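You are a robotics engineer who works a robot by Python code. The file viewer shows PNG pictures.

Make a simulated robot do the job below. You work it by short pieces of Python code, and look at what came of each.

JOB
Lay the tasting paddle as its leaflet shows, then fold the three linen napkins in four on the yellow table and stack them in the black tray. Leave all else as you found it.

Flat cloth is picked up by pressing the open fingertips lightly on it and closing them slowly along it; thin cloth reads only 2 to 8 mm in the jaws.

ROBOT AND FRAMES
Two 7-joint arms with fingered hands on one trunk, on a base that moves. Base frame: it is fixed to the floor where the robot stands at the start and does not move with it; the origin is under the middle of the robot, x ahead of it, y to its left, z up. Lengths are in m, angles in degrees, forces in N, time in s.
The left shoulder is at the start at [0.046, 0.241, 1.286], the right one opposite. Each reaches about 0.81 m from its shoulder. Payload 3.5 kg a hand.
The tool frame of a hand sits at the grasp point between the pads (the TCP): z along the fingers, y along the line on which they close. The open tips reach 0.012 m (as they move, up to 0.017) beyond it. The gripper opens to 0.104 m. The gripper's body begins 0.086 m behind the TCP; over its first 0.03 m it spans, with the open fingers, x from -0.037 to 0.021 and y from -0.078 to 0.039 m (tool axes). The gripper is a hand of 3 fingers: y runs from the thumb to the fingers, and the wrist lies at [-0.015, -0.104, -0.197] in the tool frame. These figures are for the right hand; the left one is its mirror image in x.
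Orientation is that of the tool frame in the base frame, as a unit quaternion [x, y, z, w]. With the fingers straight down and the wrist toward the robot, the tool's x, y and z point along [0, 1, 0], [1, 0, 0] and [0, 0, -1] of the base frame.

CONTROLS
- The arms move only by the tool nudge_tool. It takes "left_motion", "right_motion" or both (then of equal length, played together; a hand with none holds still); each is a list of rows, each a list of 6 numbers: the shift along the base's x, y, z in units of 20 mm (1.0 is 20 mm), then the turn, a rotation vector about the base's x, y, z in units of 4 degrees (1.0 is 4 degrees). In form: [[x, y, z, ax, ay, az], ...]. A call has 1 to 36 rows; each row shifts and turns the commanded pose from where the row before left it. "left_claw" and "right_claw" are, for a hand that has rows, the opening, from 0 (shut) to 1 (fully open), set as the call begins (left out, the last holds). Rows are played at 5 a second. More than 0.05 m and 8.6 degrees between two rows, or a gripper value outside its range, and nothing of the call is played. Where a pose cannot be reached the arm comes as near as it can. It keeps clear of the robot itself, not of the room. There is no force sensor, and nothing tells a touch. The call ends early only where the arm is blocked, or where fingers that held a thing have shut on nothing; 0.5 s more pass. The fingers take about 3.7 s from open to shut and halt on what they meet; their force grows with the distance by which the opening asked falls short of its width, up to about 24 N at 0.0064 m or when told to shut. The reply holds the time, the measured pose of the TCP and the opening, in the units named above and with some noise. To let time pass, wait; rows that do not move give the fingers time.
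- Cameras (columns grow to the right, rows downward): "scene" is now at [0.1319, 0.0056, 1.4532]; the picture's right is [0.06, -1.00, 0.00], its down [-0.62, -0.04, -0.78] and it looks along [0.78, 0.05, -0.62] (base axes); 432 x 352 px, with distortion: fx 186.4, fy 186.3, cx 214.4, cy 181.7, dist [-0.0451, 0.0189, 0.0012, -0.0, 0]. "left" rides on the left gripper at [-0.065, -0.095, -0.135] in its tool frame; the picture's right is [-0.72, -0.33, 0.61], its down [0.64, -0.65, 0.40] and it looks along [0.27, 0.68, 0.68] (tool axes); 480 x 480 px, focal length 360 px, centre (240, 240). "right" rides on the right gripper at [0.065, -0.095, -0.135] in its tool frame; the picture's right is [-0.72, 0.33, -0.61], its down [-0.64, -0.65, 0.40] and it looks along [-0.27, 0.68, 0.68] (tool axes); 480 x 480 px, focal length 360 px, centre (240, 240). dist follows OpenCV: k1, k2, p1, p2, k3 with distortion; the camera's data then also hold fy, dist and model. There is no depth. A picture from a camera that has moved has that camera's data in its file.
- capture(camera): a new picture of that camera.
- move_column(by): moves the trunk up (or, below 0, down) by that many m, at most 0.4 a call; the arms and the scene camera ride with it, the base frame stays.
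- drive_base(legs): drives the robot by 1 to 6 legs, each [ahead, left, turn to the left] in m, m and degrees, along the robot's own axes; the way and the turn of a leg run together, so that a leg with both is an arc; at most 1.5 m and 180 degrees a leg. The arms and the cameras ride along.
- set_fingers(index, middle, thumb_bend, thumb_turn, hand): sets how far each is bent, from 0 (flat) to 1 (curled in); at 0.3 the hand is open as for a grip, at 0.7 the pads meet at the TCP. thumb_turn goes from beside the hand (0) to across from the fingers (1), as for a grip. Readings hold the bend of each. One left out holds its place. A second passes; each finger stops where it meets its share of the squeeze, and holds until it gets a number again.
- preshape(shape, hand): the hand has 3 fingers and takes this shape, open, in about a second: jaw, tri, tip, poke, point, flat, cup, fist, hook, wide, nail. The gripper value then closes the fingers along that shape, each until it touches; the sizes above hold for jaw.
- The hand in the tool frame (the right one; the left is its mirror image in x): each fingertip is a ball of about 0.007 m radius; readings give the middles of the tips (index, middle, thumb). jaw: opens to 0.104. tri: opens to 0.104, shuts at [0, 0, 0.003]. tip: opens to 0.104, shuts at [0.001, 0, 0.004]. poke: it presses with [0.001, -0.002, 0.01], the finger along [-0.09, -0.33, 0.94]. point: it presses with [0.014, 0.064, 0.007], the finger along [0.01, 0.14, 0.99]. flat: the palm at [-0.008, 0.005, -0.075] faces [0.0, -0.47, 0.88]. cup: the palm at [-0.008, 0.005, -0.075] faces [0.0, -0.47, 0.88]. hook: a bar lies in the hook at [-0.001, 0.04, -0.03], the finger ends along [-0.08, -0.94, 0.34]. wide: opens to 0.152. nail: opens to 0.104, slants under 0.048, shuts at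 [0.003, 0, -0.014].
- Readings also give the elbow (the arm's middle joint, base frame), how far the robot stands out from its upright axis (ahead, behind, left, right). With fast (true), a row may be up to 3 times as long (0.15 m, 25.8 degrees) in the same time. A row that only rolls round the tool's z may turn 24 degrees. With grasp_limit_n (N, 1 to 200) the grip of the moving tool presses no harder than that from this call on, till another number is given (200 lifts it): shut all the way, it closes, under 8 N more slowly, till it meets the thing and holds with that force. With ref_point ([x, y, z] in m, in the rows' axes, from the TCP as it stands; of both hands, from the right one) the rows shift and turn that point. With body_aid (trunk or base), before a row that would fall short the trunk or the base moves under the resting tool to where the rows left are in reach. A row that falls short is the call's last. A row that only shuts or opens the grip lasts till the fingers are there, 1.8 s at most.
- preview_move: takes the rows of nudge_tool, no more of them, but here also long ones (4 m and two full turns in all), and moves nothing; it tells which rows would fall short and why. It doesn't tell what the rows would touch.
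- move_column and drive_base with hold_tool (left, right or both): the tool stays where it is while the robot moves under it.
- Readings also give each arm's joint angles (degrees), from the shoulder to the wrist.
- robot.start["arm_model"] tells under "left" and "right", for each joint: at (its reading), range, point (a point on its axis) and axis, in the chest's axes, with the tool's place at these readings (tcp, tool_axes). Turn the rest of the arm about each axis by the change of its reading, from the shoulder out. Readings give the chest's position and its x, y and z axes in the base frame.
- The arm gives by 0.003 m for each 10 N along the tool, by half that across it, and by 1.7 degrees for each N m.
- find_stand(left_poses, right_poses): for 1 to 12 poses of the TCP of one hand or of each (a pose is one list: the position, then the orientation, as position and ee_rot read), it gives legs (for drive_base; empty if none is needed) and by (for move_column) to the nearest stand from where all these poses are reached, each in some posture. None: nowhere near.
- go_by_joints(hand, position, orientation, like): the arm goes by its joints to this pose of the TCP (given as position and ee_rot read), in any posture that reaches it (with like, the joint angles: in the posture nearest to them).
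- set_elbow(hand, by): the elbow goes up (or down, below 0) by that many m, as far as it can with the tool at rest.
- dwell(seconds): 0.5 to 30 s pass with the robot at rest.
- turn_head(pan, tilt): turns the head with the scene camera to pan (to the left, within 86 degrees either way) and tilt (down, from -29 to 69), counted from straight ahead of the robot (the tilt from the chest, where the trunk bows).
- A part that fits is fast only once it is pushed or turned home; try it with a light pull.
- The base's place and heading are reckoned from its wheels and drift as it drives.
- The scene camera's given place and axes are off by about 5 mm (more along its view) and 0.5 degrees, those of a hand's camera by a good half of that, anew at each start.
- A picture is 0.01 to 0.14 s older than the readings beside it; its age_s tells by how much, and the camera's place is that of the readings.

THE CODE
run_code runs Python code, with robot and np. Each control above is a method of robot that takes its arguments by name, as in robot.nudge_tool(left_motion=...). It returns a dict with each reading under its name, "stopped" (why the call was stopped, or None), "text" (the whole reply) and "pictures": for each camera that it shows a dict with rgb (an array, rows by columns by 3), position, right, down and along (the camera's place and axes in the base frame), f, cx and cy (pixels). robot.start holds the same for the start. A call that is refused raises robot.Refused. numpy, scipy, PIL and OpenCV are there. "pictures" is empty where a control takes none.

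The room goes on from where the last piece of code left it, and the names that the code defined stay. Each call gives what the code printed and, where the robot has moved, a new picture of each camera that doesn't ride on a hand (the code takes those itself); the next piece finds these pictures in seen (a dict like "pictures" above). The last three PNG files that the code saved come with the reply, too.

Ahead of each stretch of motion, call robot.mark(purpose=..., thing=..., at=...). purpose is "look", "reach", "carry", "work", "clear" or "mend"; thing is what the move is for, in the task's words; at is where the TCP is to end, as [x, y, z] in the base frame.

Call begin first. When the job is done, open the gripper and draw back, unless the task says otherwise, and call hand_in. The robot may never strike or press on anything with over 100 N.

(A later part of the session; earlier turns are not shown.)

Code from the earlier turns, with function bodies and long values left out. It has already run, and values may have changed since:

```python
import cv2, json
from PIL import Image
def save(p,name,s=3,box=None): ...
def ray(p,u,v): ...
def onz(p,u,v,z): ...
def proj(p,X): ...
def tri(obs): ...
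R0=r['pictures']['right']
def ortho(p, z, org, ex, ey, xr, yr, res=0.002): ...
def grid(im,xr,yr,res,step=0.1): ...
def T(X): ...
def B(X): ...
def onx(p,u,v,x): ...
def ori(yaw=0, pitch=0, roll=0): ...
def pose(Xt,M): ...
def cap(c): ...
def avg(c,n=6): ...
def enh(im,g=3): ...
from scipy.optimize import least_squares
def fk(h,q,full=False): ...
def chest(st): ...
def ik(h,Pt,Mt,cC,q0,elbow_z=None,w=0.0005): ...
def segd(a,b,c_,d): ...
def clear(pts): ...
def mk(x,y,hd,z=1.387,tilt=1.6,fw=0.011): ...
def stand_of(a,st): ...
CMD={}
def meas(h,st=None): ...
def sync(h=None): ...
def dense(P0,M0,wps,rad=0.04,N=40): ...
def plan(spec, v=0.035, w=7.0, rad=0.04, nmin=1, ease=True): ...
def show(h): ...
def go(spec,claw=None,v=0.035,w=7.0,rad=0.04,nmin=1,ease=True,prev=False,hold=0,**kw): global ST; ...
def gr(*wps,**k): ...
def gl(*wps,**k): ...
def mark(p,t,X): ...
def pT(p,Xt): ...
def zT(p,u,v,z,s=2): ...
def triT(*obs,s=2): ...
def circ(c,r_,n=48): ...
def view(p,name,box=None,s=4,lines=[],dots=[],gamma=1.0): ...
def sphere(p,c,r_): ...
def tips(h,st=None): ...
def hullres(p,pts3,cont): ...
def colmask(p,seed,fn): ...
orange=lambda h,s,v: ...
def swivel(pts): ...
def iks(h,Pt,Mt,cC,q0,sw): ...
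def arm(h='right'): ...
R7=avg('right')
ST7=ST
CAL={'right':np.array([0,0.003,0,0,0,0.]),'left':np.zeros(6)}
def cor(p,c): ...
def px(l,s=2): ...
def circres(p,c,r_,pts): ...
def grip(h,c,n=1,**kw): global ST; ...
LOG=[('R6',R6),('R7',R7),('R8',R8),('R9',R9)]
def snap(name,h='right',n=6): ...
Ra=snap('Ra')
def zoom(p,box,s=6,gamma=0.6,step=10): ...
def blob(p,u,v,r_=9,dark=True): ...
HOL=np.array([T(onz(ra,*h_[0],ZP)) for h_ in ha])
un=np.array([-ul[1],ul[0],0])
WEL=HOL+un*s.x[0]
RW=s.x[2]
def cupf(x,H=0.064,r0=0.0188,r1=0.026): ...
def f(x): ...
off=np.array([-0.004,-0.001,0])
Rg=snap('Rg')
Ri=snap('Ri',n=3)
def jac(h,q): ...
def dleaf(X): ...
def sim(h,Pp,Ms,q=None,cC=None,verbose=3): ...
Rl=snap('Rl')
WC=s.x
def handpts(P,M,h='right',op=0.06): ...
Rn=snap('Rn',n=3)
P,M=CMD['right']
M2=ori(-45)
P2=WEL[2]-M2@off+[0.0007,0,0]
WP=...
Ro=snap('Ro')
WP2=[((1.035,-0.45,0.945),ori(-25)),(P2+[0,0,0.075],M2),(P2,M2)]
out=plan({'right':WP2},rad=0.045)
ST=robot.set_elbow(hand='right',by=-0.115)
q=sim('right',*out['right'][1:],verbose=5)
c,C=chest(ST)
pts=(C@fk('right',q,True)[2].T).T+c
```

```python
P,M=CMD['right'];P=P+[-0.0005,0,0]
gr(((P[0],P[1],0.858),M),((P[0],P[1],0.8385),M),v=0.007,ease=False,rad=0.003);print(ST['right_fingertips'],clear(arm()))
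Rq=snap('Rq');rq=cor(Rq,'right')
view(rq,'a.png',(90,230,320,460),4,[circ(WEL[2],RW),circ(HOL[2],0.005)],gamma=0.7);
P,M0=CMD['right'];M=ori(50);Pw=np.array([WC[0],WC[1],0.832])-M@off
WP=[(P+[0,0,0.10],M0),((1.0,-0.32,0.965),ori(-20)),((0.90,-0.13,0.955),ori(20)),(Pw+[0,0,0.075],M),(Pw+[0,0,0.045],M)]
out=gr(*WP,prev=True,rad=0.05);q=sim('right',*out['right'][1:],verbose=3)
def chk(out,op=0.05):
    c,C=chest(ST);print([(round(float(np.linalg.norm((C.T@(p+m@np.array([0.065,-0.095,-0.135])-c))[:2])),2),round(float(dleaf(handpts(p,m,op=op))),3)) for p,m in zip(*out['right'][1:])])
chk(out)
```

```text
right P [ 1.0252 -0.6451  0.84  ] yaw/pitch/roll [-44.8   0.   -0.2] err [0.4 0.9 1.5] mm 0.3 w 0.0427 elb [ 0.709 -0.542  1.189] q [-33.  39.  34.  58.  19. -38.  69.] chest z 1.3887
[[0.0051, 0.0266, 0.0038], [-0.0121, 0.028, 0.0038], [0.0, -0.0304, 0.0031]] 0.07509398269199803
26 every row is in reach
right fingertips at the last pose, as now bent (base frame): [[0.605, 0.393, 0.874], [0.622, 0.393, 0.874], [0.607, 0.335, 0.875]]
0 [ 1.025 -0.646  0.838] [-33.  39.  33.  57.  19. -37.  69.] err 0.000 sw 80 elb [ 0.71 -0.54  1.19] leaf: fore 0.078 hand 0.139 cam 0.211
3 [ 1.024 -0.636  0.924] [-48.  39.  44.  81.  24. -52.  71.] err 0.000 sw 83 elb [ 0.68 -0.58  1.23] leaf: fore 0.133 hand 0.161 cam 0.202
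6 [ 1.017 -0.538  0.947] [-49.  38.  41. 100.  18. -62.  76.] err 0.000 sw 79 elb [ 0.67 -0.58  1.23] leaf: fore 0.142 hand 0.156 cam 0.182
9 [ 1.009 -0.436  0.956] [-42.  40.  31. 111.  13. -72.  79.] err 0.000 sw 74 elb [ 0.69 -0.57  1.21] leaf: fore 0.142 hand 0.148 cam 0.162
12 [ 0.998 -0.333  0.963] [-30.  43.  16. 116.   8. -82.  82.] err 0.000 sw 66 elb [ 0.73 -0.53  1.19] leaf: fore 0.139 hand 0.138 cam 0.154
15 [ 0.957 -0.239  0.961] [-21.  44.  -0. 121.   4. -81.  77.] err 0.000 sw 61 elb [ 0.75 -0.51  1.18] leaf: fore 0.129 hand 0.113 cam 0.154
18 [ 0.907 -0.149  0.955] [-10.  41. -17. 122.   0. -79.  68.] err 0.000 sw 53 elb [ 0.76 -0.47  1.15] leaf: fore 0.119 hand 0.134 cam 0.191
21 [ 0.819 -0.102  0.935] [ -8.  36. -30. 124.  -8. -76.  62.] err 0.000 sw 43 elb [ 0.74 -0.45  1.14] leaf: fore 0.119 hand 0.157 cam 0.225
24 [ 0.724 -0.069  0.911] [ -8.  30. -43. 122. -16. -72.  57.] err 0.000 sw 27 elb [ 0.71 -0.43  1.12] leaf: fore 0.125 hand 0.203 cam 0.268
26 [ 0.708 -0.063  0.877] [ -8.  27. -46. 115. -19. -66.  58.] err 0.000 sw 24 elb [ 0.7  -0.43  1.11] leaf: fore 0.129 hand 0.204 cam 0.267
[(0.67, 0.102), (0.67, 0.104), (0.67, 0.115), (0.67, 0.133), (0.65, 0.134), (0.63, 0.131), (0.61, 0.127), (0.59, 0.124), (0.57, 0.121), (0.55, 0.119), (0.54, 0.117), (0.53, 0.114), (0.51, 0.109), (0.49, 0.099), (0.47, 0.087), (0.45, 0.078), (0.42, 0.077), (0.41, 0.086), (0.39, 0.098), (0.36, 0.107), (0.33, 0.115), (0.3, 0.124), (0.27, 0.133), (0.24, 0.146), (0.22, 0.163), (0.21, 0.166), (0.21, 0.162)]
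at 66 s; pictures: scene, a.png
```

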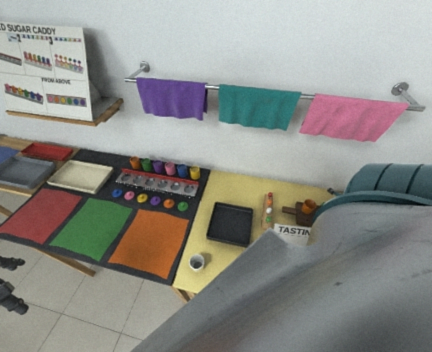

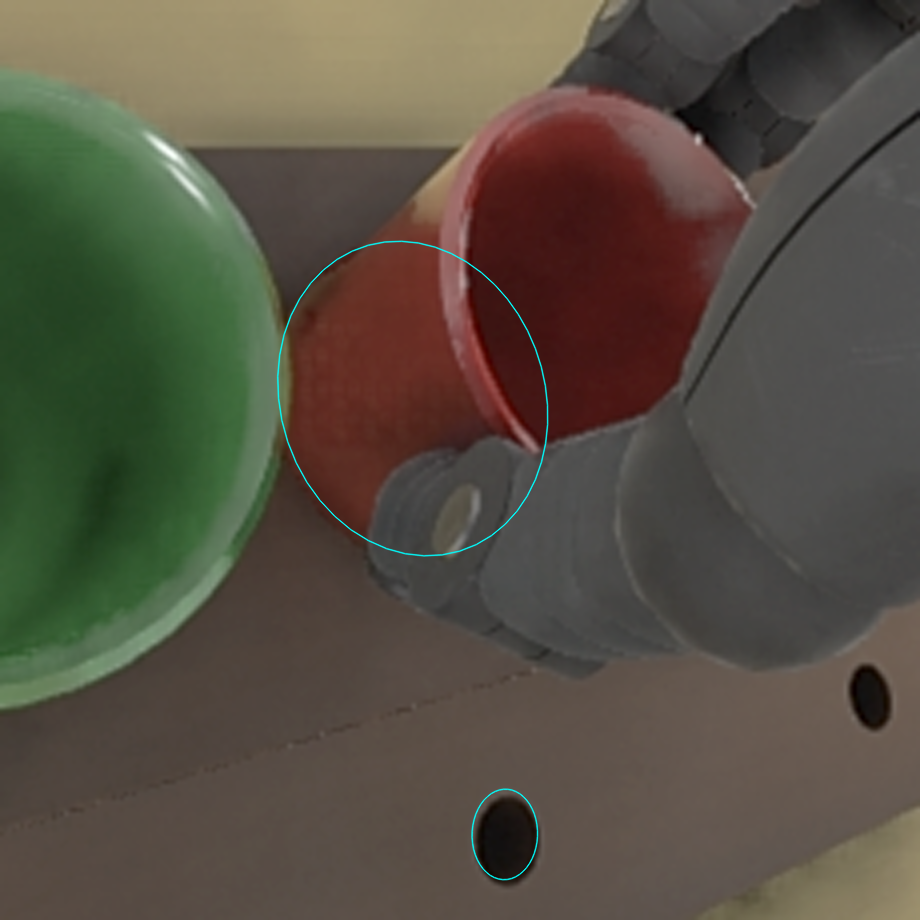

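```python
M=ori(20);Pw=np.array([WC[0],WC[1],0.832])-M@off
WP=[(P+[0,0,0.10],M0),((1.0,-0.32,0.97),ori(-20)),((0.90,-0.12,0.96),ori(5)),(Pw+[0.01,0,0.08],M),(Pw+[0,0,0.05],M)]
out=gr(*WP,prev=True,rad=0.05);q=sim('right',*out['right'][1:],verbose=4);chk(out)
mark('clear','red cup',P+[0,0,0.10])
grip('right',0.68)
mark('reach','white cup',Pw)
gr(*WP,claw=0.75,rad=0.05)
Rr_=snap('Rr');rr_=cor(Rr_,'right');print(swivel(arm()))
view(rr_,'a.png',None,2,[circ(WC,0.027)]);
```

```text
26 every row is in reach
right fingertips at the last pose, as now bent (base frame): [[0.621, 0.393, 0.879], [0.635, 0.384, 0.879], [0.593, 0.341, 0.88]]
0 [ 1.025 -0.646  0.838] [-33.  39.  33.  57.  19. -37.  69.] err 0.000 sw 80 elb [ 0.71 -0.54  1.19] leaf: fore 0.078 hand 0.139 cam 0.211
4 [ 1.022 -0.607  0.941] [-50.  38.  45.  89.  23. -56.  72.] err 0.000 sw 82 elb [ 0.67 -0.59  1.23] leaf: fore 0.144 hand 0.163 cam 0.197
8 [ 1.011 -0.471  0.955] [-45.  39.  35. 108.  15. -69.  78.] err 0.000 sw 76 elb [ 0.68 -0.57  1.22] leaf: fore 0.144 hand 0.152 cam 0.170
12 [ 0.999 -0.335  0.968] [-30.  43.  16. 117.   9. -82.  82.] err 0.000 sw 66 elb [ 0.73 -0.53  1.19] leaf: fore 0.143 hand 0.141 cam 0.156
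16 [ 0.944 -0.209  0.964] [-13.  41.  -7. 121.  -0. -89.  80.] err 0.000 sw 54 elb [ 0.75 -0.48  1.16] leaf: fore 0.125 hand 0.124 cam 0.183
20 [ 0.86  -0.107  0.949] [ -2.  31. -28. 121. -11. -92.  75.] err 0.000 sw 37 elb [ 0.74 -0.42  1.12] leaf: fore 0.109 hand 0.175 cam 0.250
24 [ 0.733 -0.067  0.915] [ -4.  20. -46. 118. -27. -92.  77.] err 0.000 sw 16 elb [ 0.68 -0.39  1.1 ] leaf: fore 0.137 hand 0.226 cam 0.311
26 [ 0.71  -0.063  0.882] [ -5.  18. -49. 111. -30. -87.  81.] err 0.000 sw 11 elb [ 0.67 -0.39  1.09] leaf: fore 0.147 hand 0.231 cam 0.316
[(0.67, 0.102), (0.67, 0.104), (0.67, 0.115), (0.67, 0.133), (0.65, 0.134), (0.63, 0.131), (0.61, 0.128), (0.59, 0.125), (0.57, 0.122), (0.55, 0.12), (0.54, 0.117), (0.53, 0.115), (0.51, 0.11), (0.5, 0.101), (0.48, 0.088), (0.46, 0.081), (0.44, 0.085), (0.43, 0.097), (0.41, 0.114), (0.39, 0.13), (0.36, 0.14), (0.34, 0.145), (0.31, 0.157), (0.28, 0.173), (0.26, 0.19), (0.25, 0.196), (0.24, 0.195)]
None t 67.8 [[0.0064, 0.0427, 0.0033], [-0.0109, 0.0425, 0.004], [0.0003, -0.0445, 0.0028]] [0.43, 0.43, 0.43, 0.99]
right P [ 1.0247 -0.6453  0.8393] yaw/pitch/roll [-44.8   0.   -0.2] err [-0.1  0.6  0.8] mm 0.3 w 0.0699 elb [ 0.709 -0.542  1.189] q [-33.  39.  34.  57.  19. -38.  69.] chest z 1.3887
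right P [ 0.7094 -0.0622  0.8824] yaw/pitch/roll [20.   0.1 -0.1] err [-0.7  0.4  0.4] mm 0.2 w 0.0775 elb [ 0.663 -0.388  1.093] q [ -6.  17. -48. 111. -31. -87.  80.] chest z 1.388
9.791421234662058
at 74 s; pictures: scene, a.png
```

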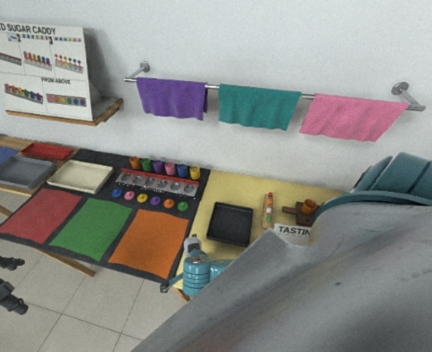

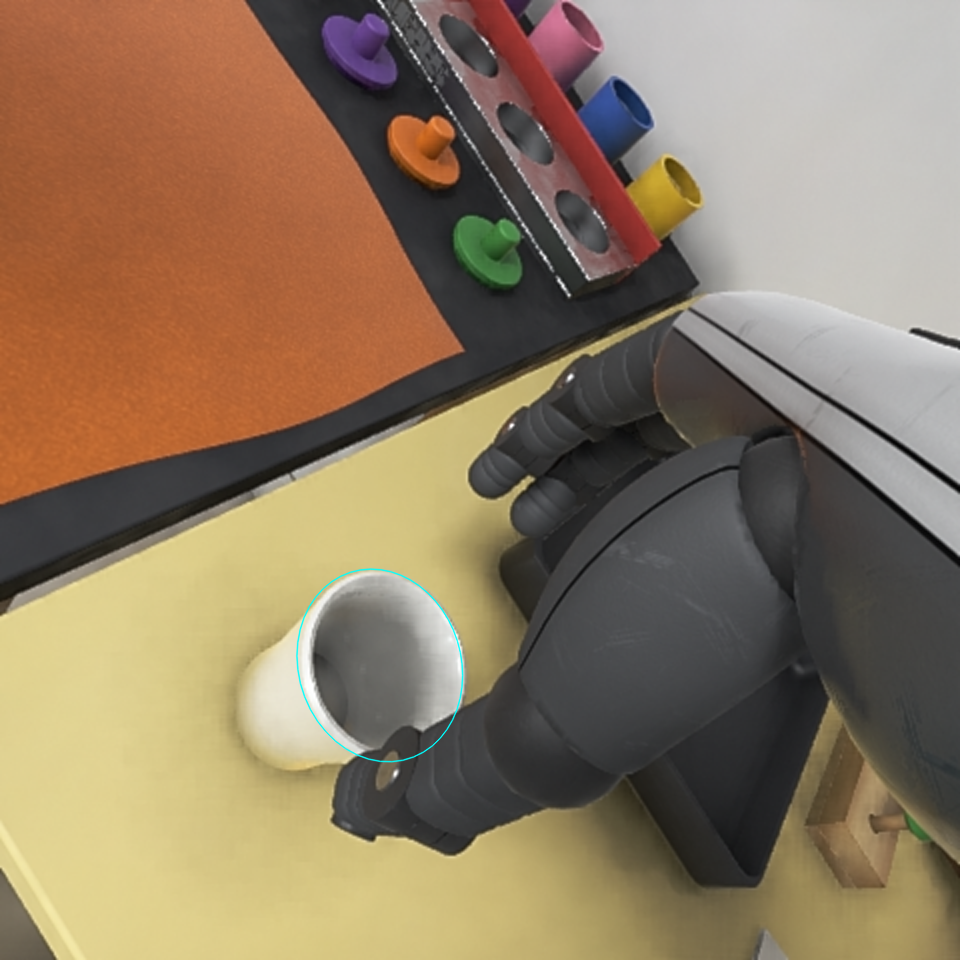

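```python
gr((Pw,M),v=0.022)
grip('right',0,grasp_limit_n=10)
Rs=snap('Rs',n=3)
P,M=CMD['right'];M2=ori(-45);P2=WEL[3]-M2@off;P2[2]=0.863
WP=[(P+[0.005,0,0.10],M),((0.90,-0.12,0.965),ori(5)),((1.01,-0.32,0.975),ori(-20)),(P2+[0,0,0.085],M2),(P2,M2)]
out=gr(*WP,prev=True,rad=0.05);q=sim('right',*out['right'][1:],verbose=3);chk(out,0.035)
save(np.hstack([Rs['rgb'],Ri['rgb']]),'a.png',1.5)
```

```text
right P [ 0.7104 -0.0624  0.8328] yaw/pitch/roll [19.9  0.3 -0. ] err [0.3 0.2 0.8] mm 0.3 w 0.0775 elb [ 0.661 -0.381  1.091] q [ -5.  16. -49. 100. -32. -79.  86.] chest z 1.388
None t 76.7 [[0.0062, 0.027, 0.0037], [-0.0106, 0.0289, 0.0036], [0.0, -0.0323, 0.0028]] [0.55, 0.53, 0.52, 1.0]
right P [ 0.7102 -0.0625  0.833 ] yaw/pitch/roll [19.9  0.1  0. ] err [0.1 0.1 1. ] mm 0.1 w 0.0437 elb [ 0.661 -0.381  1.091] q [ -5.  16. -49. 100. -32. -79.  86.] chest z 1.388
29 every row is in reach
right fingertips at the last pose, as now bent (base frame): [[1.274, 0.021, 0.859], [1.273, 0.004, 0.859], [1.215, 0.024, 0.86]]
0 [ 0.71  -0.063  0.832] [ -5.  16. -49.  99. -32. -78.  86.] err 0.000 sw 11 elb [ 0.66 -0.38  1.09] leaf: fore 0.152 hand 0.225 cam 0.304
3 [ 0.724 -0.066  0.919] [ -5.  19. -46. 119. -28. -92.  76.] err 0.000 sw 14 elb [ 0.68 -0.39  1.1 ] leaf: fore 0.141 hand 0.229 cam 0.316
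6 [ 0.817 -0.094  0.95 ] [ -3.  27. -32. 123. -17. -95.  74.] err 0.000 sw 29 elb [ 0.72 -0.41  1.11] leaf: fore 0.115 hand 0.189 cam 0.269
9 [ 0.908 -0.141  0.965] [ -4.  34. -18. 121.  -5. -92.  74.] err 0.000 sw 43 elb [ 0.75 -0.43  1.13] leaf: fore 0.111 hand 0.157 cam 0.226
12 [ 0.961 -0.231  0.971] [-16.  42.  -2. 121.   2. -89.  79.] err 0.000 sw 56 elb [ 0.75 -0.49  1.16] leaf: fore 0.130 hand 0.126 cam 0.177
15 [ 1.005 -0.326  0.974] [-28.  44.  16. 117.  10. -83.  81.] err 0.000 sw 65 elb [ 0.74 -0.53  1.19] leaf: fore 0.147 hand 0.149 cam 0.166
18 [ 1.013 -0.43   0.968] [-43.  41.  32. 112.  15. -73.  78.] err 0.000 sw 74 elb [ 0.7  -0.57  1.22] leaf: fore 0.152 hand 0.156 cam 0.167
21 [ 1.015 -0.535  0.96 ] [-52.  38.  43. 103.  21. -62.  73.] err 0.000 sw 81 elb [ 0.67 -0.59  1.24] leaf: fore 0.152 hand 0.160 cam 0.179
24 [ 1.018 -0.64   0.953] [-55.  39.  49.  86.  29. -51.  67.] err 0.000 sw 86 elb [ 0.67 -0.6   1.25] leaf: fore 0.154 hand 0.164 cam 0.193
27 [ 1.02  -0.718  0.907] [-48.  43.  44.  59.  37. -36.  57.] err 0.000 sw 89 elb [ 0.7  -0.58  1.24] leaf: fore 0.127 hand 0.152 cam 0.198
29 [ 1.02  -0.718  0.863] [-37.  44.  36.  46.  37. -29.  53.] err 0.000 sw 88 elb [ 0.72 -0.56  1.21] leaf: fore 0.099 hand 0.138 cam 0.201
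[(0.25, 0.186), (0.25, 0.189), (0.25, 0.195), (0.25, 0.195), (0.27, 0.182), (0.3, 0.165), (0.33, 0.151), (0.36, 0.144), (0.38, 0.134), (0.41, 0.12), (0.42, 0.103), (0.44, 0.091), (0.46, 0.087), (0.48, 0.093), (0.5, 0.107), (0.52, 0.117), (0.53, 0.123), (0.54, 0.124), (0.55, 0.125), (0.57, 0.126), (0.58, 0.127), (0.6, 0.128), (0.62, 0.13), (0.64, 0.131), (0.66, 0.133), (0.68, 0.135), (0.7, 0.135), (0.71, 0.12), (0.71, 0.105), (0.71, 0.102)]
at 77 s; pictures: scene, a.png
```

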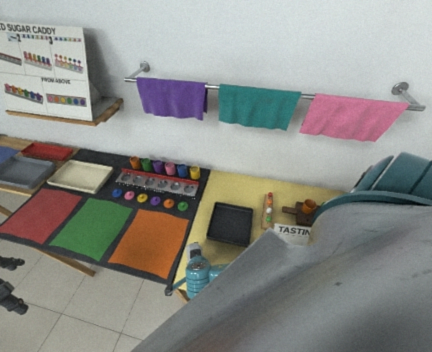

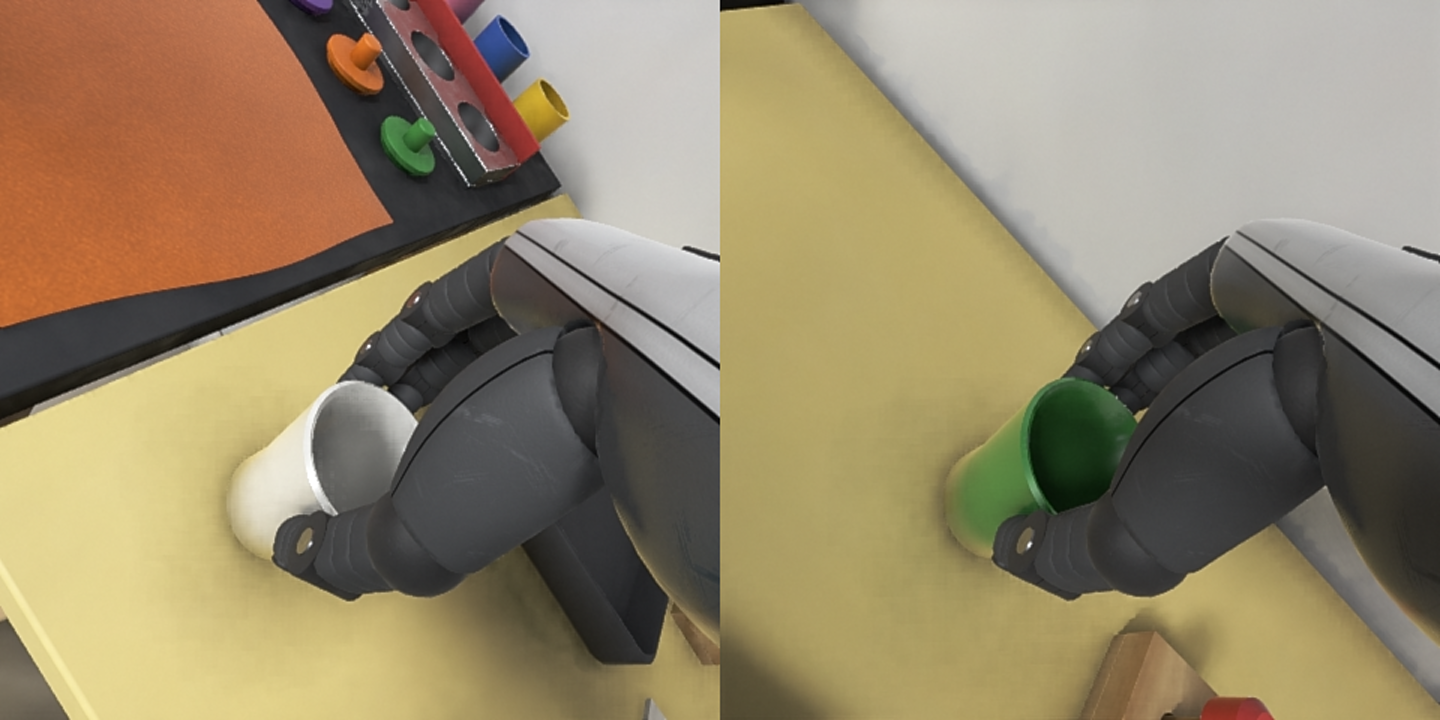

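```python
mark('carry','white cup',(P2[0],P2[1],0.84))
gr(*WP,rad=0.05)
Rt=snap('Rt');rt=cor(Rt,'right');print(swivel(arm()),clear(arm()))
P_,M_=meas('right');b=P_+M_@(off+[0,0,0.051])
view(rt,'b.png',(90,230,320,460),5,[circ(b,0.0205),circ(WEL[3],RW),circ(HOL[3],0.005)],gamma=0.7);
```

```text
right P [ 1.0199 -0.7171  0.8635] yaw/pitch/roll [-45.    0.5   0. ] err [-0.3  0.8  0.5] mm 0.5 w 0.0427 elb [ 0.714 -0.548  1.198] q [-34.  40.  45.  47.  31. -32.  47.] chest z 1.3876
75.11447882559652 0.08859307773042292
at 83 s; pictures: scene, b.png
```

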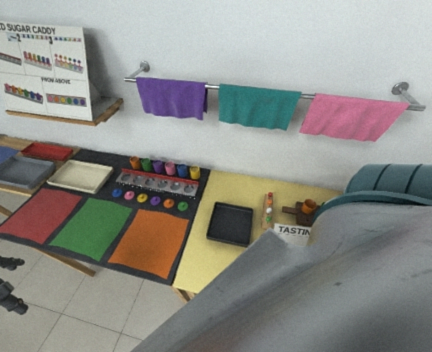

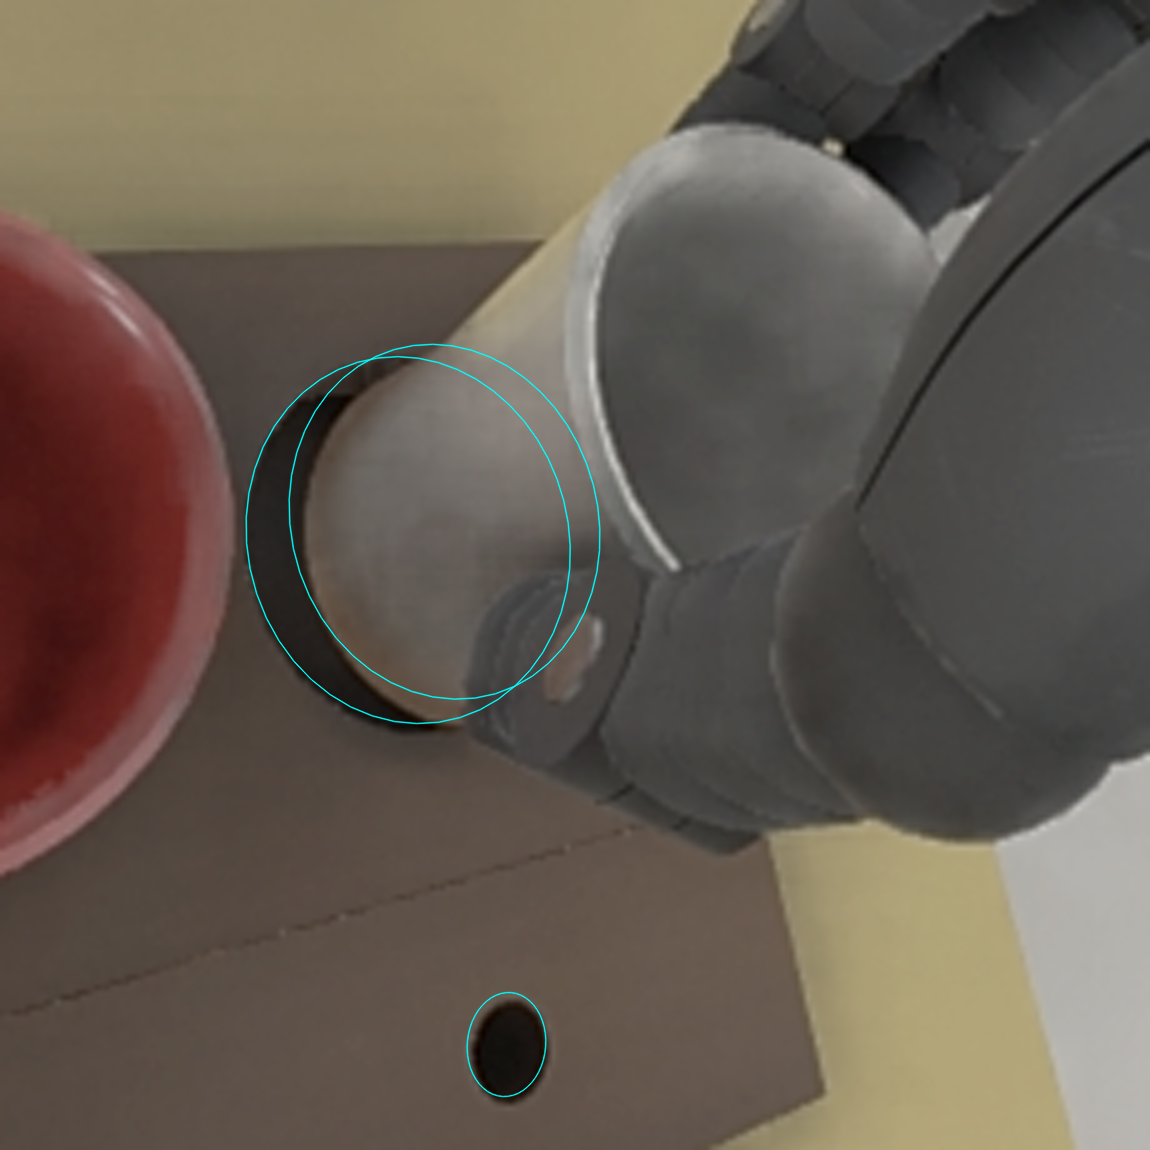

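```python
d=T(onz(rt,175,335,0.811))-T(onz(rt,175+2.2,335+2.6,0.811));print(d)
P,M=CMD['right'];P=P+d
gr(((P[0],P[1],0.860),M),((P[0],P[1],0.8385),M),v=0.007,ease=False,rad=0.002);print(ST['right_fingertips'],clear(arm()))
Ru=snap('Ru');ru=cor(Ru,'right')
view(ru,'a.png',(90,230,320,460),4,[circ(WEL[3],RW),circ(HOL[3],0.005)],gamma=0.7);
ro=cor(Ro,'right');rl=cor(Rl,'right')
Image.fromarray(zoom(Ra,(50,285,150,480),6,0.9)).save('b.png')
Image.fromarray(np.vstack([zoom(Ro,(220,390,320,480),8,0.9),zoom(Rl,(375,400,475,470),8,0.9)])).save('c.png')
```

```text
[0.0017 0.001  0.    ]
right P [ 1.0222 -0.7158  0.8404] yaw/pitch/roll [-45.    0.5   0. ] err [0.3 1.1 1.9] mm 0.5 w 0.0427 elb [ 0.736 -0.531  1.191] q [-27.  42.  42.  36.  33. -26.  42.] chest z 1.3876
[[0.0062, 0.0258, 0.0041], [-0.0126, 0.0284, 0.0035], [0.0, -0.0323, 0.0028]] 0.0807420985009973
at 84 s; pictures: scene, a.png, b.png, c.png
```

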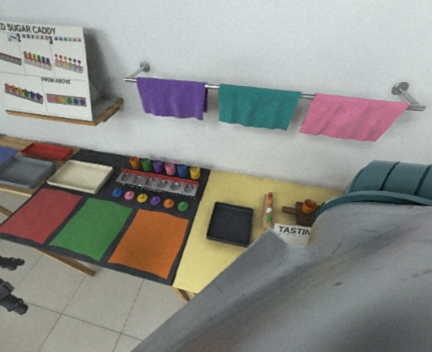

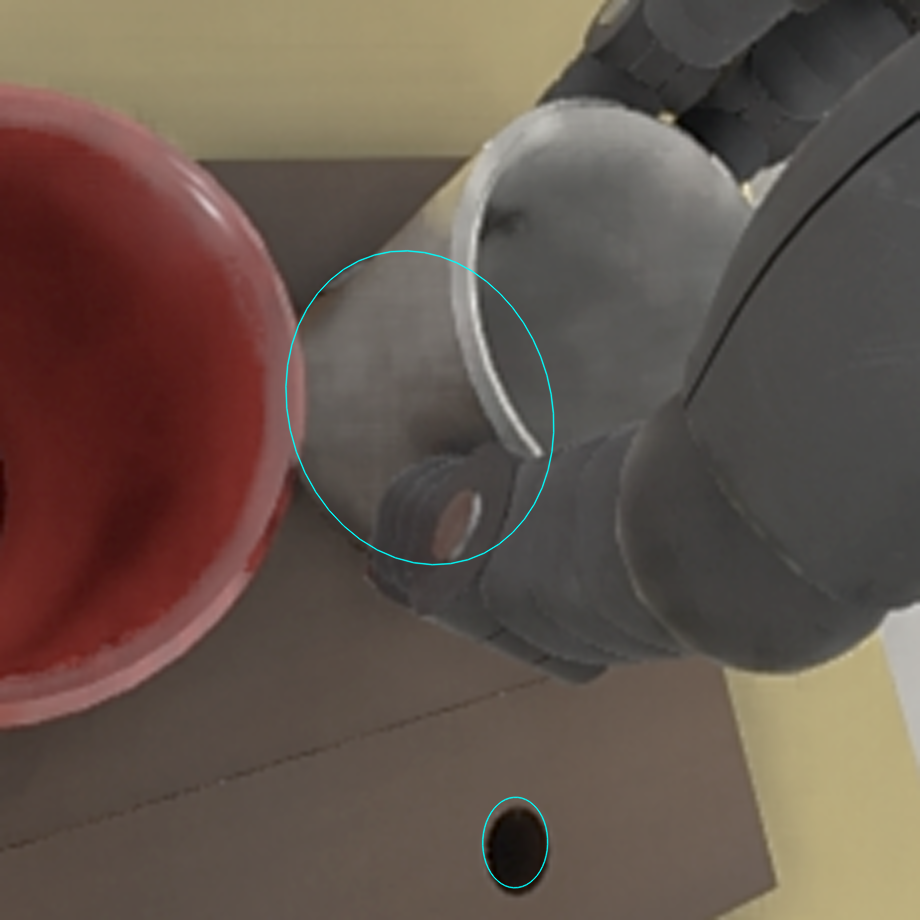

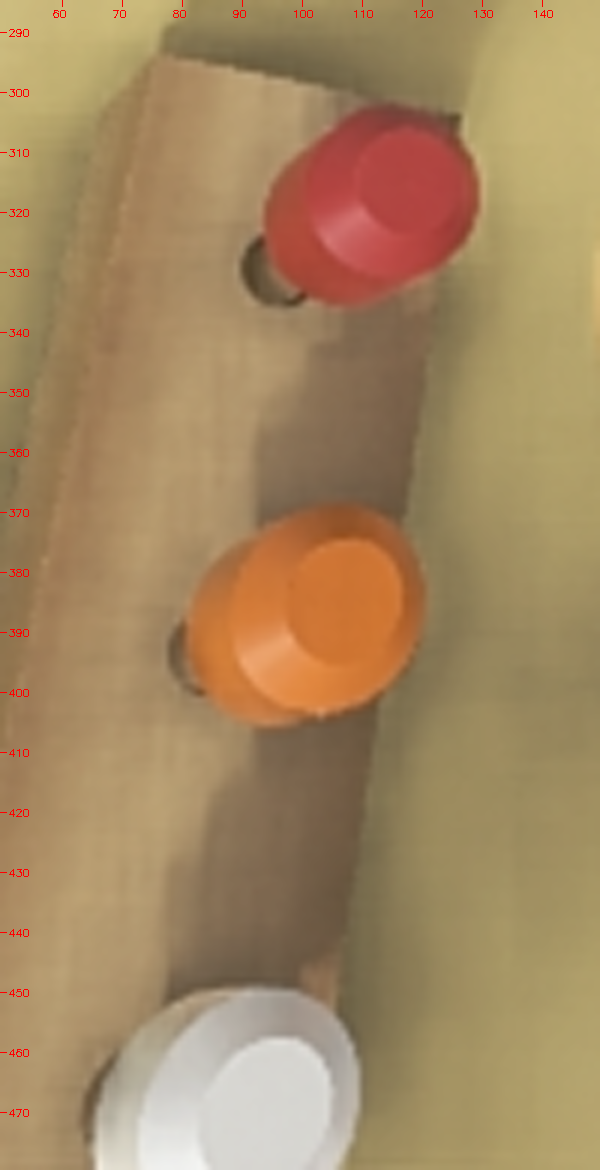

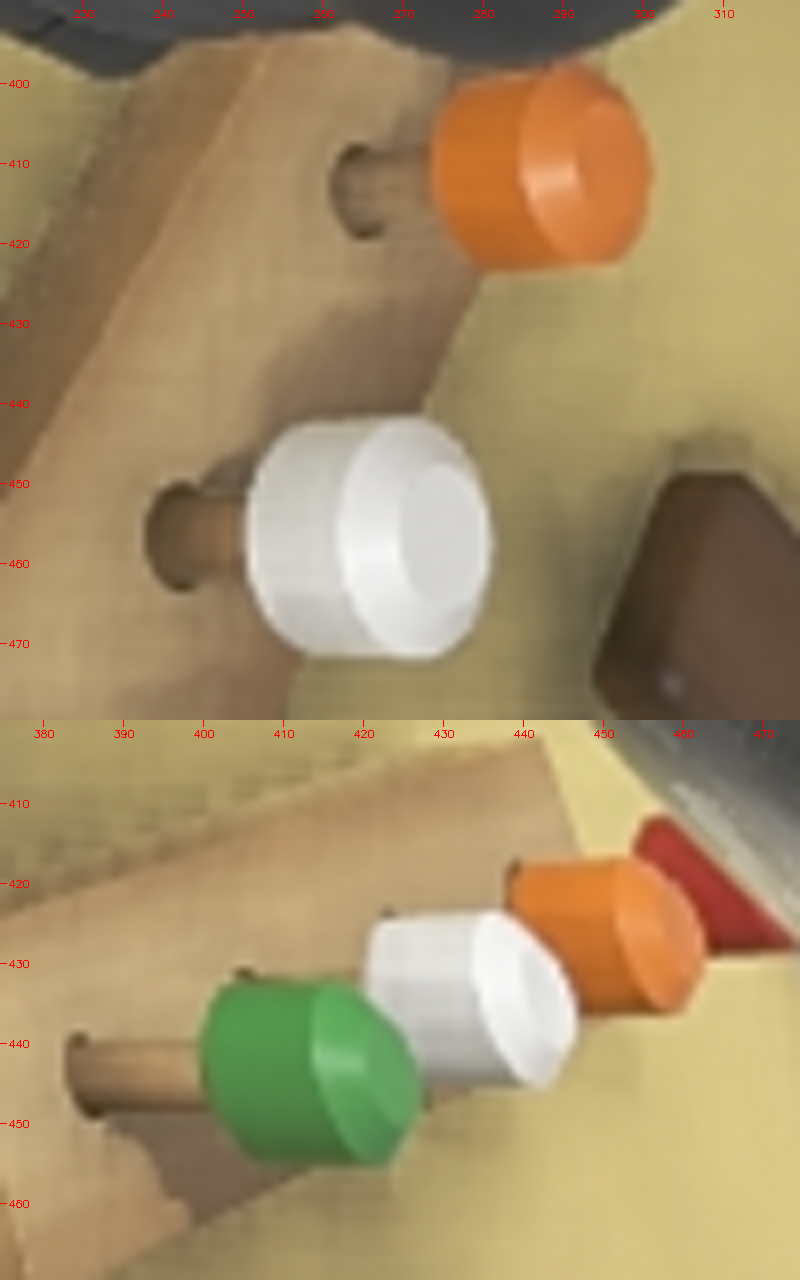

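```python
D=dict(LOG);OBS=[]
def addobs(name,key,uv): OBS.append((name,key,np.array(uv,float)))
for nm in ['Ra','Rb','Rc','Rd','Rf','Rj','Rk','Rp','Rq','Rt','Ru']:
    p=D[nm];pc=cor(p,'right')
    for i in range(4):
        u,v=pT(pc,HOL[i]);rr_=int(np.ptp(pT(pc,circ(HOL[i],0.005)),axis=0).max()/2+5)
        if not(rr_<u<479-rr_ and rr_<v<479-rr_): continue
        try: c_,ax=blob(p,u,v,rr_)
        except Exception as e: continue
        el=cv2.fitEllipse(pT(pc,circ(HOL[i],0.0048)).astype(np.float32))
        if np.linalg.norm(c_-[u,v])<4 and abs(np.array(sorted(ax))-sorted(el[1])).max()<1.3:
            addobs(nm,'h%d'%i,c_-(np.array(el[0])-[u,v]))
print([(o[0],o[1]) for o in OBS])
for nm,k,uv in [('Ra','pr',(118.2,314.5)),('Ra','po',(107.5,384.7)),('Ra','pw',(94.3,469.3)),('Ro','po',(295.3,410.3)),('Ro','pw',(280,456)),('Rl','pw',(442,432.5)),('Rl','po',(459.5,424.7))]: addobs(nm,k,uv)
def corner(p,u,v):
    g=cv2.cvtColor(p['rgb'],cv2.COLOR_RGB2GRAY);return np.array([u,v])
for nm,uv in [('R6',(341,378)),('R7',(283,316)),('Rg',(66,106)),('Ro',(326,226))]: addobs(nm,'tc',px(uv))
for nm,uv in [('Rl',(100,249)),('Rm',(419,203))]: addobs(nm,'tf',px(uv))
for nm,uv in [('Rl',(537,342)),('Rr',(466,351))]: addobs(nm,'oc',px(uv))
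for nm,uv in [('R6',(112,340)),('Ro',(123,174))]: pass
# fingertips: circle fits
def tipfit(p,guess):
    g=cv2.resize(p['rgb'].astype(float).mean(2),None,fx=1,fy=1);pts=[]
    from scipy.ndimage import map_coordinates as mc
    for a_ in np.radians(np.arange(70,200,8)):
        rr_=np.arange(8,16,0.1);vals=mc(g,[guess[1]+rr_*np.sin(a_),guess[0]+rr_*np.cos(a_)],order=1);i=np.argmax(np.gradient(vals));pts.append(guess+rr_[i]*np.array([np.cos(a_),np.sin(a_)]))
    pts=np.array(pts);s=least_squares(lambda x:np.linalg.norm(pts-x[:2],axis=1)-x[2],[*guess,12],loss='soft_l1',f_scale=0.3);return s.x
TIP=[]
for p,st in [(R7,ST7),(Rg,Rg['st'])]:
    for j in (0,1):
        t=tips('right',st)[j];x=tipfit(p,pT(cor(p,'right'),t));TIP.append((p,t,x));print(x,pT(cor(p,'right'),t))
keys=sorted(set(o[1] for o in OBS));X0=[]
for k in keys: X0.append(T(tri([(cor(D[o[0]],'right'),*o[2]) for o in OBS if o[1]==k])[0]))
names=sorted(set(o[0] for o in OBS))
def ba(x):
    c=x[:6];X=x[6:6+3*len(keys)].reshape(-1,3);E=x[6+3*len(keys):].reshape(-1,6)
    cams={n:cor(cor(D[n],c),E[i]) for i,n in enumerate(names)}
    r_=[(pT(cams[n],X[keys.index(k)])-uv)/(0.3 if k[0]=='h' else 0.7) for n,k,uv in OBS]
    r_+=[(pT(cor(p,c),t)-x_[:2])/1.0 for p,t,x_ in TIP]
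    r_+=[c[:3]/0.0025,c[3:]/np.radians(0.3),(E[:,:3]/0.0004).ravel(),(E[:,3:]/np.radians(0.1)).ravel()]
    return np.concatenate(r_)
s=least_squares(ba,np.r_[CAL['right'],np.ravel(X0),np.zeros(6*len(names))],x_scale=0.001)
cov=np.linalg.inv(s.jac.T@s.jac);print(s.x[:3]*1000,np.degrees(s.x[3:6]),np.sqrt(np.diag(cov))[:3]*1000,np.degrees(np.sqrt(np.diag(cov))[3:6]),s.cost*2,len(s.fun)-len(s.x))
PT=dict(zip(keys,s.x[6:6+3*len(keys)].reshape(-1,3)))
for k in keys: print(k,PT[k])
CALN=s.x[:6].copy()
```

```text
[('Ra', 'h0'), ('Ra', 'h1'), ('Ra', 'h2'), ('Ra', 'h3'), ('Rb', 'h0'), ('Rc', 'h0'), ('Rc', 'h1'), ('Rc', 'h2'), ('Rc', 'h3'), ('Rd', 'h0'), ('Rd', 'h1'), ('Rd', 'h2'), ('Rd', 'h3'), ('Rf', 'h0'), ('Rf', 'h1'), ('Rf', 'h2'), ('Rf', 'h3'), ('Rj', 'h1'), ('Rj', 'h2'), ('Rj', 'h3'), ('Rk', 'h1'), ('Rk', 'h2'), ('Rk', 'h3'), ('Rp', 'h2'), ('Rp', 'h3'), ('Rq', 'h2'), ('Rq', 'h3'), ('Rt', 'h3'), ('Ru', 'h3')]
[244.5647 239.4554  11.8791] [243.9283 238.9867]
[265.6706 257.5245  11.9242] [264.6691 258.9574]
[243.8956 239.8006  11.6738] [244.7869 240.7865]
[265.2788 258.5926  11.5484] [265.4773 257.4705]
[-0.5703  2.7971 -2.0197] [-0.0639  0.1103  0.1382] [0.5895 0.6277 1.0849] [0.1594 0.1438 0.1754] 44.71974034669297 66
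h0 [ 0.9726 -0.4994  0.8047]
h1 [ 0.9681 -0.5711  0.8048]
h2 [ 0.9637 -0.6428  0.8049]
h3 [ 0.9593 -0.7147  0.8048]
oc [0.8984 0.0171 0.7827]
po [ 1.0184 -0.3294  0.8458]
pr [-9.7238 12.4725 35.655 ]
pw [ 0.9751 -0.326   0.8478]
tc [ 1.2259 -0.0264  0.7821]
tf [0.6299 0.0017 0.7845]
at 84 s; pictures: none, as the robot has not moved
```

```python
CAL['right']=CALN;HOL=np.array([PT['h%d'%i] for i in range(4)]);ZP=0.8048;WEL=HOL+un*0.0555
ra,ro,rl,rg=[cor(D[n],'right') for n in ('Ra','Ro','Rl','Rg')]
ZK=0.847
PEG={'red':T(onz(ra,118.2,314.5,ZK)),'orange':PT['po'],'white':PT['pw'],'green':T(onz(rl,423.3,445,ZK))};print(PEG)
# white knob outline in Ro, orange in Ro and Ra, green in Rl
ow=np.array([(250.2,457),(253,447),(258,442.3),(270,441.4),(280,444.5),(285.8,457),(283,467),(276,472),(263,471.6),(253.5,467)])
oo=np.array([(273.2,410),(276,402),(291,397.8),(298,402),(301.2,412),(297,421.5),(282,423.5),(276,419.5)])
oa=np.array([(81,392),(86,379.5),(96,372),(107,368.5),(116,372.5),(120.6,385),(116,397),(105,403.5),(94,405.5),(85,401)])
og=np.array([(399.6,442),(401,435),(404,432),(416,432),(422.5,437),(427,446),(422,455),(410,455.2),(403,451)])
def knob(P,x): # x: r, r_top, cone h, cyl h
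    return np.vstack([circ(P,x[1]),circ(P-[0,0,x[2]],x[0]),circ(P-[0,0,x[2]+x[3]],x[0])])
def f(x):
    return np.r_[hullres(ro,knob(PEG['white'],x),ow),hullres(ro,knob(PEG['orange'],x),oo),hullres(ra,knob(PEG['orange'],x),oa),hullres(rl,knob(np.r_[x[4:6],ZK],x),og),(x[1]-0.006)*300,(x[2]-0.004)*300]
s=least_squares(f,[0.01,0.006,0.004,0.014,*PEG['green'][:2]],x_scale=0.001);print(s.x,s.fun.round(1));KN=s.x[:4];PEG['green']=np.r_[s.x[4:6],ZK]
for z in (0.80,0.805,0.81): print(z,T(onz(ra,95.7,329.6,z)),T(onz(ro,264.8,413.3,z)),T(onz(ro,247.3,456.5,z)),T(onz(rl,385.3,444,z)))
print('shaft dia',8.6/360*((B(PEG['green']-[0,0,0.03])-rl['position'])@rl['along']),'hole',10.5/360*((B(PEG['green']-[0,0,0.04])-rl['position'])@rl['along']))
save(R0,'a.png',8,(240,0,350,70))
```

```text
{'red': array([ 1.0622, -0.3324,  0.847 ]), 'orange': array([ 1.0184, -0.3294,  0.8458]), 'white': array([ 0.9751, -0.326 ,  0.8478]), 'green': array([ 0.9278, -0.324 ,  0.847 ])}
[ 0.0099  0.0059  0.0025  0.016   0.9291 -0.3229] [ 1.3  0.2 -0.3 -0.4  0.   2.1  1.8  1.5  1.4  1.4 -0.3 -0.7 -0.3 -0.9 -0.7 -0.6 -0.2 -0.3 -0.1 -1.1 -0.1 -0.1 -0.6 -0.9 -0.3  0.4  0.2 -0.2  0.1
 -0.9  0.3 -0.3 -1.2 -0.  -0.4 -0.2 -0.3 -0.  -0.5]
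0.8 [ 1.0633 -0.3332  0.8   ] [ 1.0216 -0.3327  0.8   ] [ 0.9799 -0.3342  0.8   ] [ 0.9383 -0.3251  0.8   ]
0.805 [ 1.062  -0.3317  0.805 ] [ 1.0186 -0.3294  0.805 ] [ 0.9777 -0.3308  0.805 ] [ 0.9308 -0.3231  0.805 ]
0.81 [ 1.0606 -0.3301  0.81  ] [ 1.0156 -0.3261  0.81  ] [ 0.9754 -0.3275  0.81  ] [ 0.9233 -0.3212  0.81  ]
shaft dia 0.00868936286601204 hole 0.01080671620168901
at 84 s; pictures: a.png
```

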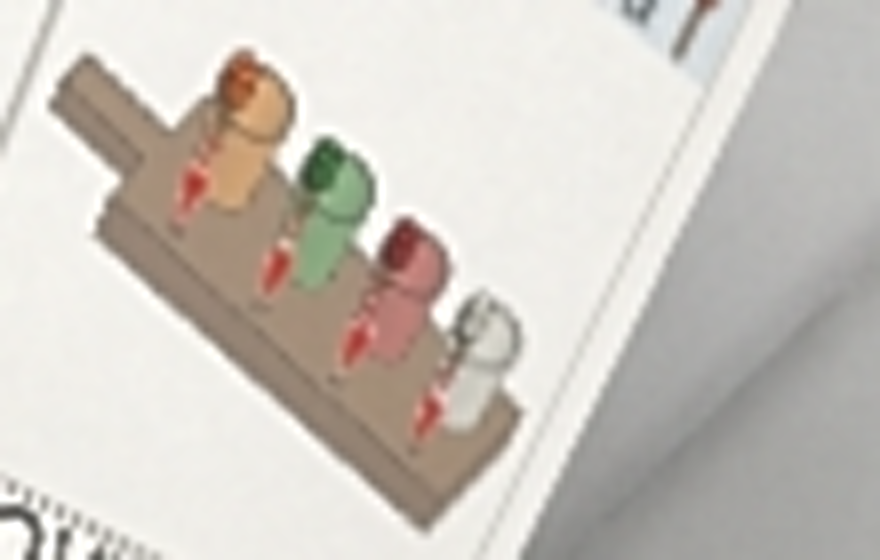

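```python
def fore(pts): return dleaf(np.vstack([np.linspace(pts[3],pts[5],14),np.linspace(pts[1],pts[3],8)]))
cC=chest(ST)
for nm,X in list(PEG.items())+[('h0',HOL[0]),('h3',HOL[3])]:
    for yw in (-65,-85):
        o=[];P=np.array([X[0],X[1],0.842])
        for sw in (60,80,100,120):
            q,e,er,pts=iks('right',P,ori(yw),cC,[-20,50,0,80,10,-70,110],sw);o.append(f'sw{sw}: J1 {q[0]:.0f} J2 {q[1]:.0f} J6 {q[5]:.0f} J7 {q[6]:.0f} e{e:.3f} ez {pts[3,2]:.2f} c{fore(pts):.3f} |')
        print(nm,yw,'hand %.3f'%dleaf(handpts(P,ori(yw),op=0.035)),*o)
```

```text
red -65 hand 0.156 sw60: J1 10 J2 40 J6 -84 J7 116 e0.000 ez 1.16 c0.106 | sw80: J1 16 J2 49 J6 -81 J7 127 e0.000 ez 1.19 c0.136 | sw100: J1 28 J2 55 J6 -75 J7 136 e0.000 ez 1.22 c0.161 | sw120: J1 45 J2 57 J6 -68 J7 144 e0.000 ez 1.25 c0.177 |
red -85 hand 0.192 sw60: J1 21 J2 39 J6 -89 J7 130 e0.000 ez 1.17 c0.127 | sw80: J1 27 J2 46 J6 -85 J7 137 e0.000 ez 1.19 c0.151 | sw100: J1 36 J2 50 J6 -79 J7 144 e0.000 ez 1.22 c0.173 | sw120: J1 49 J2 51 J6 -72 J7 148 e0.000 ez 1.24 c0.189 |
orange -65 hand 0.114 sw60: J1 1 J2 39 J6 -89 J7 121 e0.000 ez 1.15 c0.085 | sw80: J1 8 J2 50 J6 -86 J7 133 e0.000 ez 1.18 c0.115 | sw100: J1 22 J2 58 J6 -80 J7 144 e0.000 ez 1.22 c0.138 | sw120: J1 44 J2 61 J6 -72 J7 154 e0.000 ez 1.26 c0.150 |
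orange -85 hand 0.152 sw60: J1 11 J2 39 J6 -96 J7 135 e0.000 ez 1.16 c0.103 | sw80: J1 17 J2 48 J6 -91 J7 145 e0.000 ez 1.19 c0.133 | sw100: J1 30 J2 55 J6 -84 J7 154 e0.000 ez 1.22 c0.157 | sw120: J1 48 J2 56 J6 -75 J7 160 e0.000 ez 1.25 c0.173 |
white -65 hand 0.075 sw60: J1 -5 J2 38 J6 -94 J7 126 e0.000 ez 1.14 c0.067 | sw80: J1 2 J2 50 J6 -91 J7 139 e0.000 ez 1.18 c0.092 | sw100: J1 17 J2 59 J6 -84 J7 152 e0.000 ez 1.22 c0.108 | sw120: J1 43 J2 62 J6 -75 J7 162 e0.000 ez 1.26 c0.118 |
white -85 hand 0.114 sw60: J1 3 J2 39 J6 -100 J7 141 e0.000 ez 1.15 c0.084 | sw80: J1 10 J2 49 J6 -95 J7 152 e0.000 ez 1.18 c0.113 | sw100: J1 25 J2 57 J6 -87 J7 162 e0.000 ez 1.22 c0.134 | sw120: J1 47 J2 59 J6 -76 J7 169 e0.000 ez 1.26 c0.147 |
green -65 hand 0.044 sw60: J1 -10 J2 37 J6 -98 J7 131 e0.000 ez 1.14 c0.045 | sw80: J1 -3 J2 50 J6 -94 J7 146 e0.000 ez 1.18 c0.062 | sw100: J1 15 J2 59 J6 -88 J7 159 e0.000 ez 1.22 c0.076 | sw120: J1 40 J2 62 J6 -80 J7 170 e0.000 ez 1.25 c0.085 |
green -85 hand 0.078 sw60: J1 -3 J2 38 J6 -104 J7 147 e0.000 ez 1.14 c0.064 | sw80: J1 5 J2 50 J6 -98 J7 160 e0.000 ez 1.18 c0.087 | sw100: J1 21 J2 58 J6 -90 J7 170 e0.000 ez 1.22 c0.103 | sw120: J1 21 J2 58 J6 -90 J7 170 e0.000 ez 1.22 c0.103 |
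h0 -65 hand 0.065 sw60: J1 -27 J2 27 J6 -76 J7 100 e0.000 ez 1.14 c0.048 | sw80: J1 -32 J2 40 J6 -75 J7 115 e0.000 ez 1.18 c0.068 | sw100: J1 -34 J2 53 J6 -72 J7 129 e0.000 ez 1.22 c0.087 | sw120: J1 -30 J2 66 J6 -66 J7 143 e0.000 ez 1.26 c0.101 |
h0 -85 hand 0.093 sw60: J1 -21 J2 32 J6 -88 J7 117 e0.000 ez 1.15 c0.064 | sw80: J1 -25 J2 44 J6 -85 J7 130 e0.000 ez 1.18 c0.087 | sw100: J1 -25 J2 57 J6 -79 J7 142 e0.000 ez 1.22 c0.110 | sw120: J1 -16 J2 68 J6 -71 J7 153 e0.000 ez 1.26 c0.129 |
h3 -65 hand 0.054 sw60: J1 -30 J2 28 J6 -47 J7 67 e0.000 ez 1.16 c0.051 | sw80: J1 -38 J2 34 J6 -45 J7 80 e0.000 ez 1.19 c0.060 | sw100: J1 -45 J2 42 J6 -41 J7 94 e0.000 ez 1.22 c0.070 | sw120: J1 -50 J2 50 J6 -37 J7 108 e0.000 ez 1.25 c0.079 |
h3 -85 hand 0.083 sw60: J1 -26 J2 33 J6 -59 J7 88 e0.000 ez 1.17 c0.068 | sw80: J1 -33 J2 39 J6 -57 J7 98 e0.000 ez 1.19 c0.079 | sw100: J1 -39 J2 47 J6 -53 J7 108 e0.000 ez 1.22 c0.091 | sw120: J1 -42 J2 55 J6 -48 J7 118 e0.000 ez 1.24 c0.102 |
at 84 s; pictures: none, as the robot has not moved
```

```python
P,M0=CMD['right']
mark('clear','white cup',P+[0,0,0.08])
grip('right',0.68)
gr((P+[0,0,0.075],M0))
Rv=snap('Rv');print(swivel(arm()))
M=ori(-85);offp=np.array([-0.003,-0.001,0]);Pp=PEG['orange']-M@offp;Pp[2]=0.878
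WP=[(Pp+[0,0,0.04],M),(Pp,M)]
out=plan({'right':WP},rad=0.04)
for sw in (90,100,110):
    q,e,er,pts=iks('right',*CMD['right'],chest(ST),ST['right_joint angles'],sw);print('sw',sw,'dz',pts[3,2]-arm()[3,2])
    sim('right',*out['right'][1:],q=q,verbose=7)
view(cor(Rv,'right'),'a.png',None,2,[circ(h_,0.005) for h_ in HOL]);
```

```text
None t 85.8 [[0.0059, 0.0413, 0.0044], [-0.0113, 0.0434, 0.0038], [0.0002, -0.0443, 0.0036]] [0.43, 0.43, 0.44, 0.99]
right P [ 1.0212 -0.7158  0.8394] yaw/pitch/roll [-45.    0.5   0. ] err [-0.7  1.1  0.9] mm 0.5 w 0.071 elb [ 0.736 -0.531  1.19 ] q [-27.  42.  42.  36.  33. -26.  42.] chest z 1.3876
right P [ 1.021  -0.7161  0.9146] yaw/pitch/roll [-45.    0.1   0.2] err [-0.9  0.8  1.1] mm 0.2 w 0.071 elb [ 0.69  -0.573  1.218] q [-43.  39.  52.  62.  33. -42.  50.] chest z 1.3876
76.60576163659408
sw 90 dz 0.02405423189989153
0 [ 1.022 -0.717  0.914] [-49.  44.  44.  61.  37. -37.  58.] err 0.000 sw 90 elb [ 0.7  -0.58  1.24] leaf: fore 0.133 hand 0.156 cam 0.200
7 [ 1.022 -0.502  0.916] [-27.  37.  29.  91.   8. -87.  99.] err 0.000 sw 62 elb [ 0.72 -0.52  1.17] leaf: fore 0.113 hand 0.179 cam 0.241
14 [ 1.022 -0.33   0.878] [   7.   28.    7.   74.   -5. -104.  119.] err 0.000 sw 35 elb [ 0.77 -0.38  1.13] leaf: fore 0.082 hand 0.203 cam 0.282
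sw 100 dz 0.04205869582373212
0 [ 1.022 -0.717  0.914] [-54.  47.  39.  61.  40. -34.  65.] err 0.000 sw 100 elb [ 0.71 -0.59  1.26] leaf: fore 0.138 hand 0.156 cam 0.200
7 [ 1.022 -0.502  0.916] [-30.  43.  25.  91.  14. -85. 106.] err 0.000 sw 71 elb [ 0.73 -0.54  1.19] leaf: fore 0.127 hand 0.179 cam 0.241
14 [ 1.022 -0.33   0.878] [   7.   33.    1.   74.    3. -104.  124.] err 0.000 sw 43 elb [ 0.78 -0.39  1.14] leaf: fore 0.092 hand 0.203 cam 0.282
sw 110 dz 0.05952139737576978
0 [ 1.022 -0.717  0.914] [-58.  51.  33.  61.  42. -31.  73.] err 0.000 sw 110 elb [ 0.72 -0.6   1.28] leaf: fore 0.144 hand 0.156 cam 0.200
7 [ 1.022 -0.502  0.916] [-34.  49.  21.  91.  19. -83. 112.] err 0.000 sw 81 elb [ 0.75 -0.55  1.22] leaf: fore 0.141 hand 0.179 cam 0.241
14 [ 1.022 -0.33   0.878] [   7.   37.   -6.   74.   10. -104.  129.] err 0.000 sw 51 elb [ 0.79 -0.41  1.15] leaf: fore 0.104 hand 0.203 cam 0.282
at 87 s; pictures: scene, a.png
```

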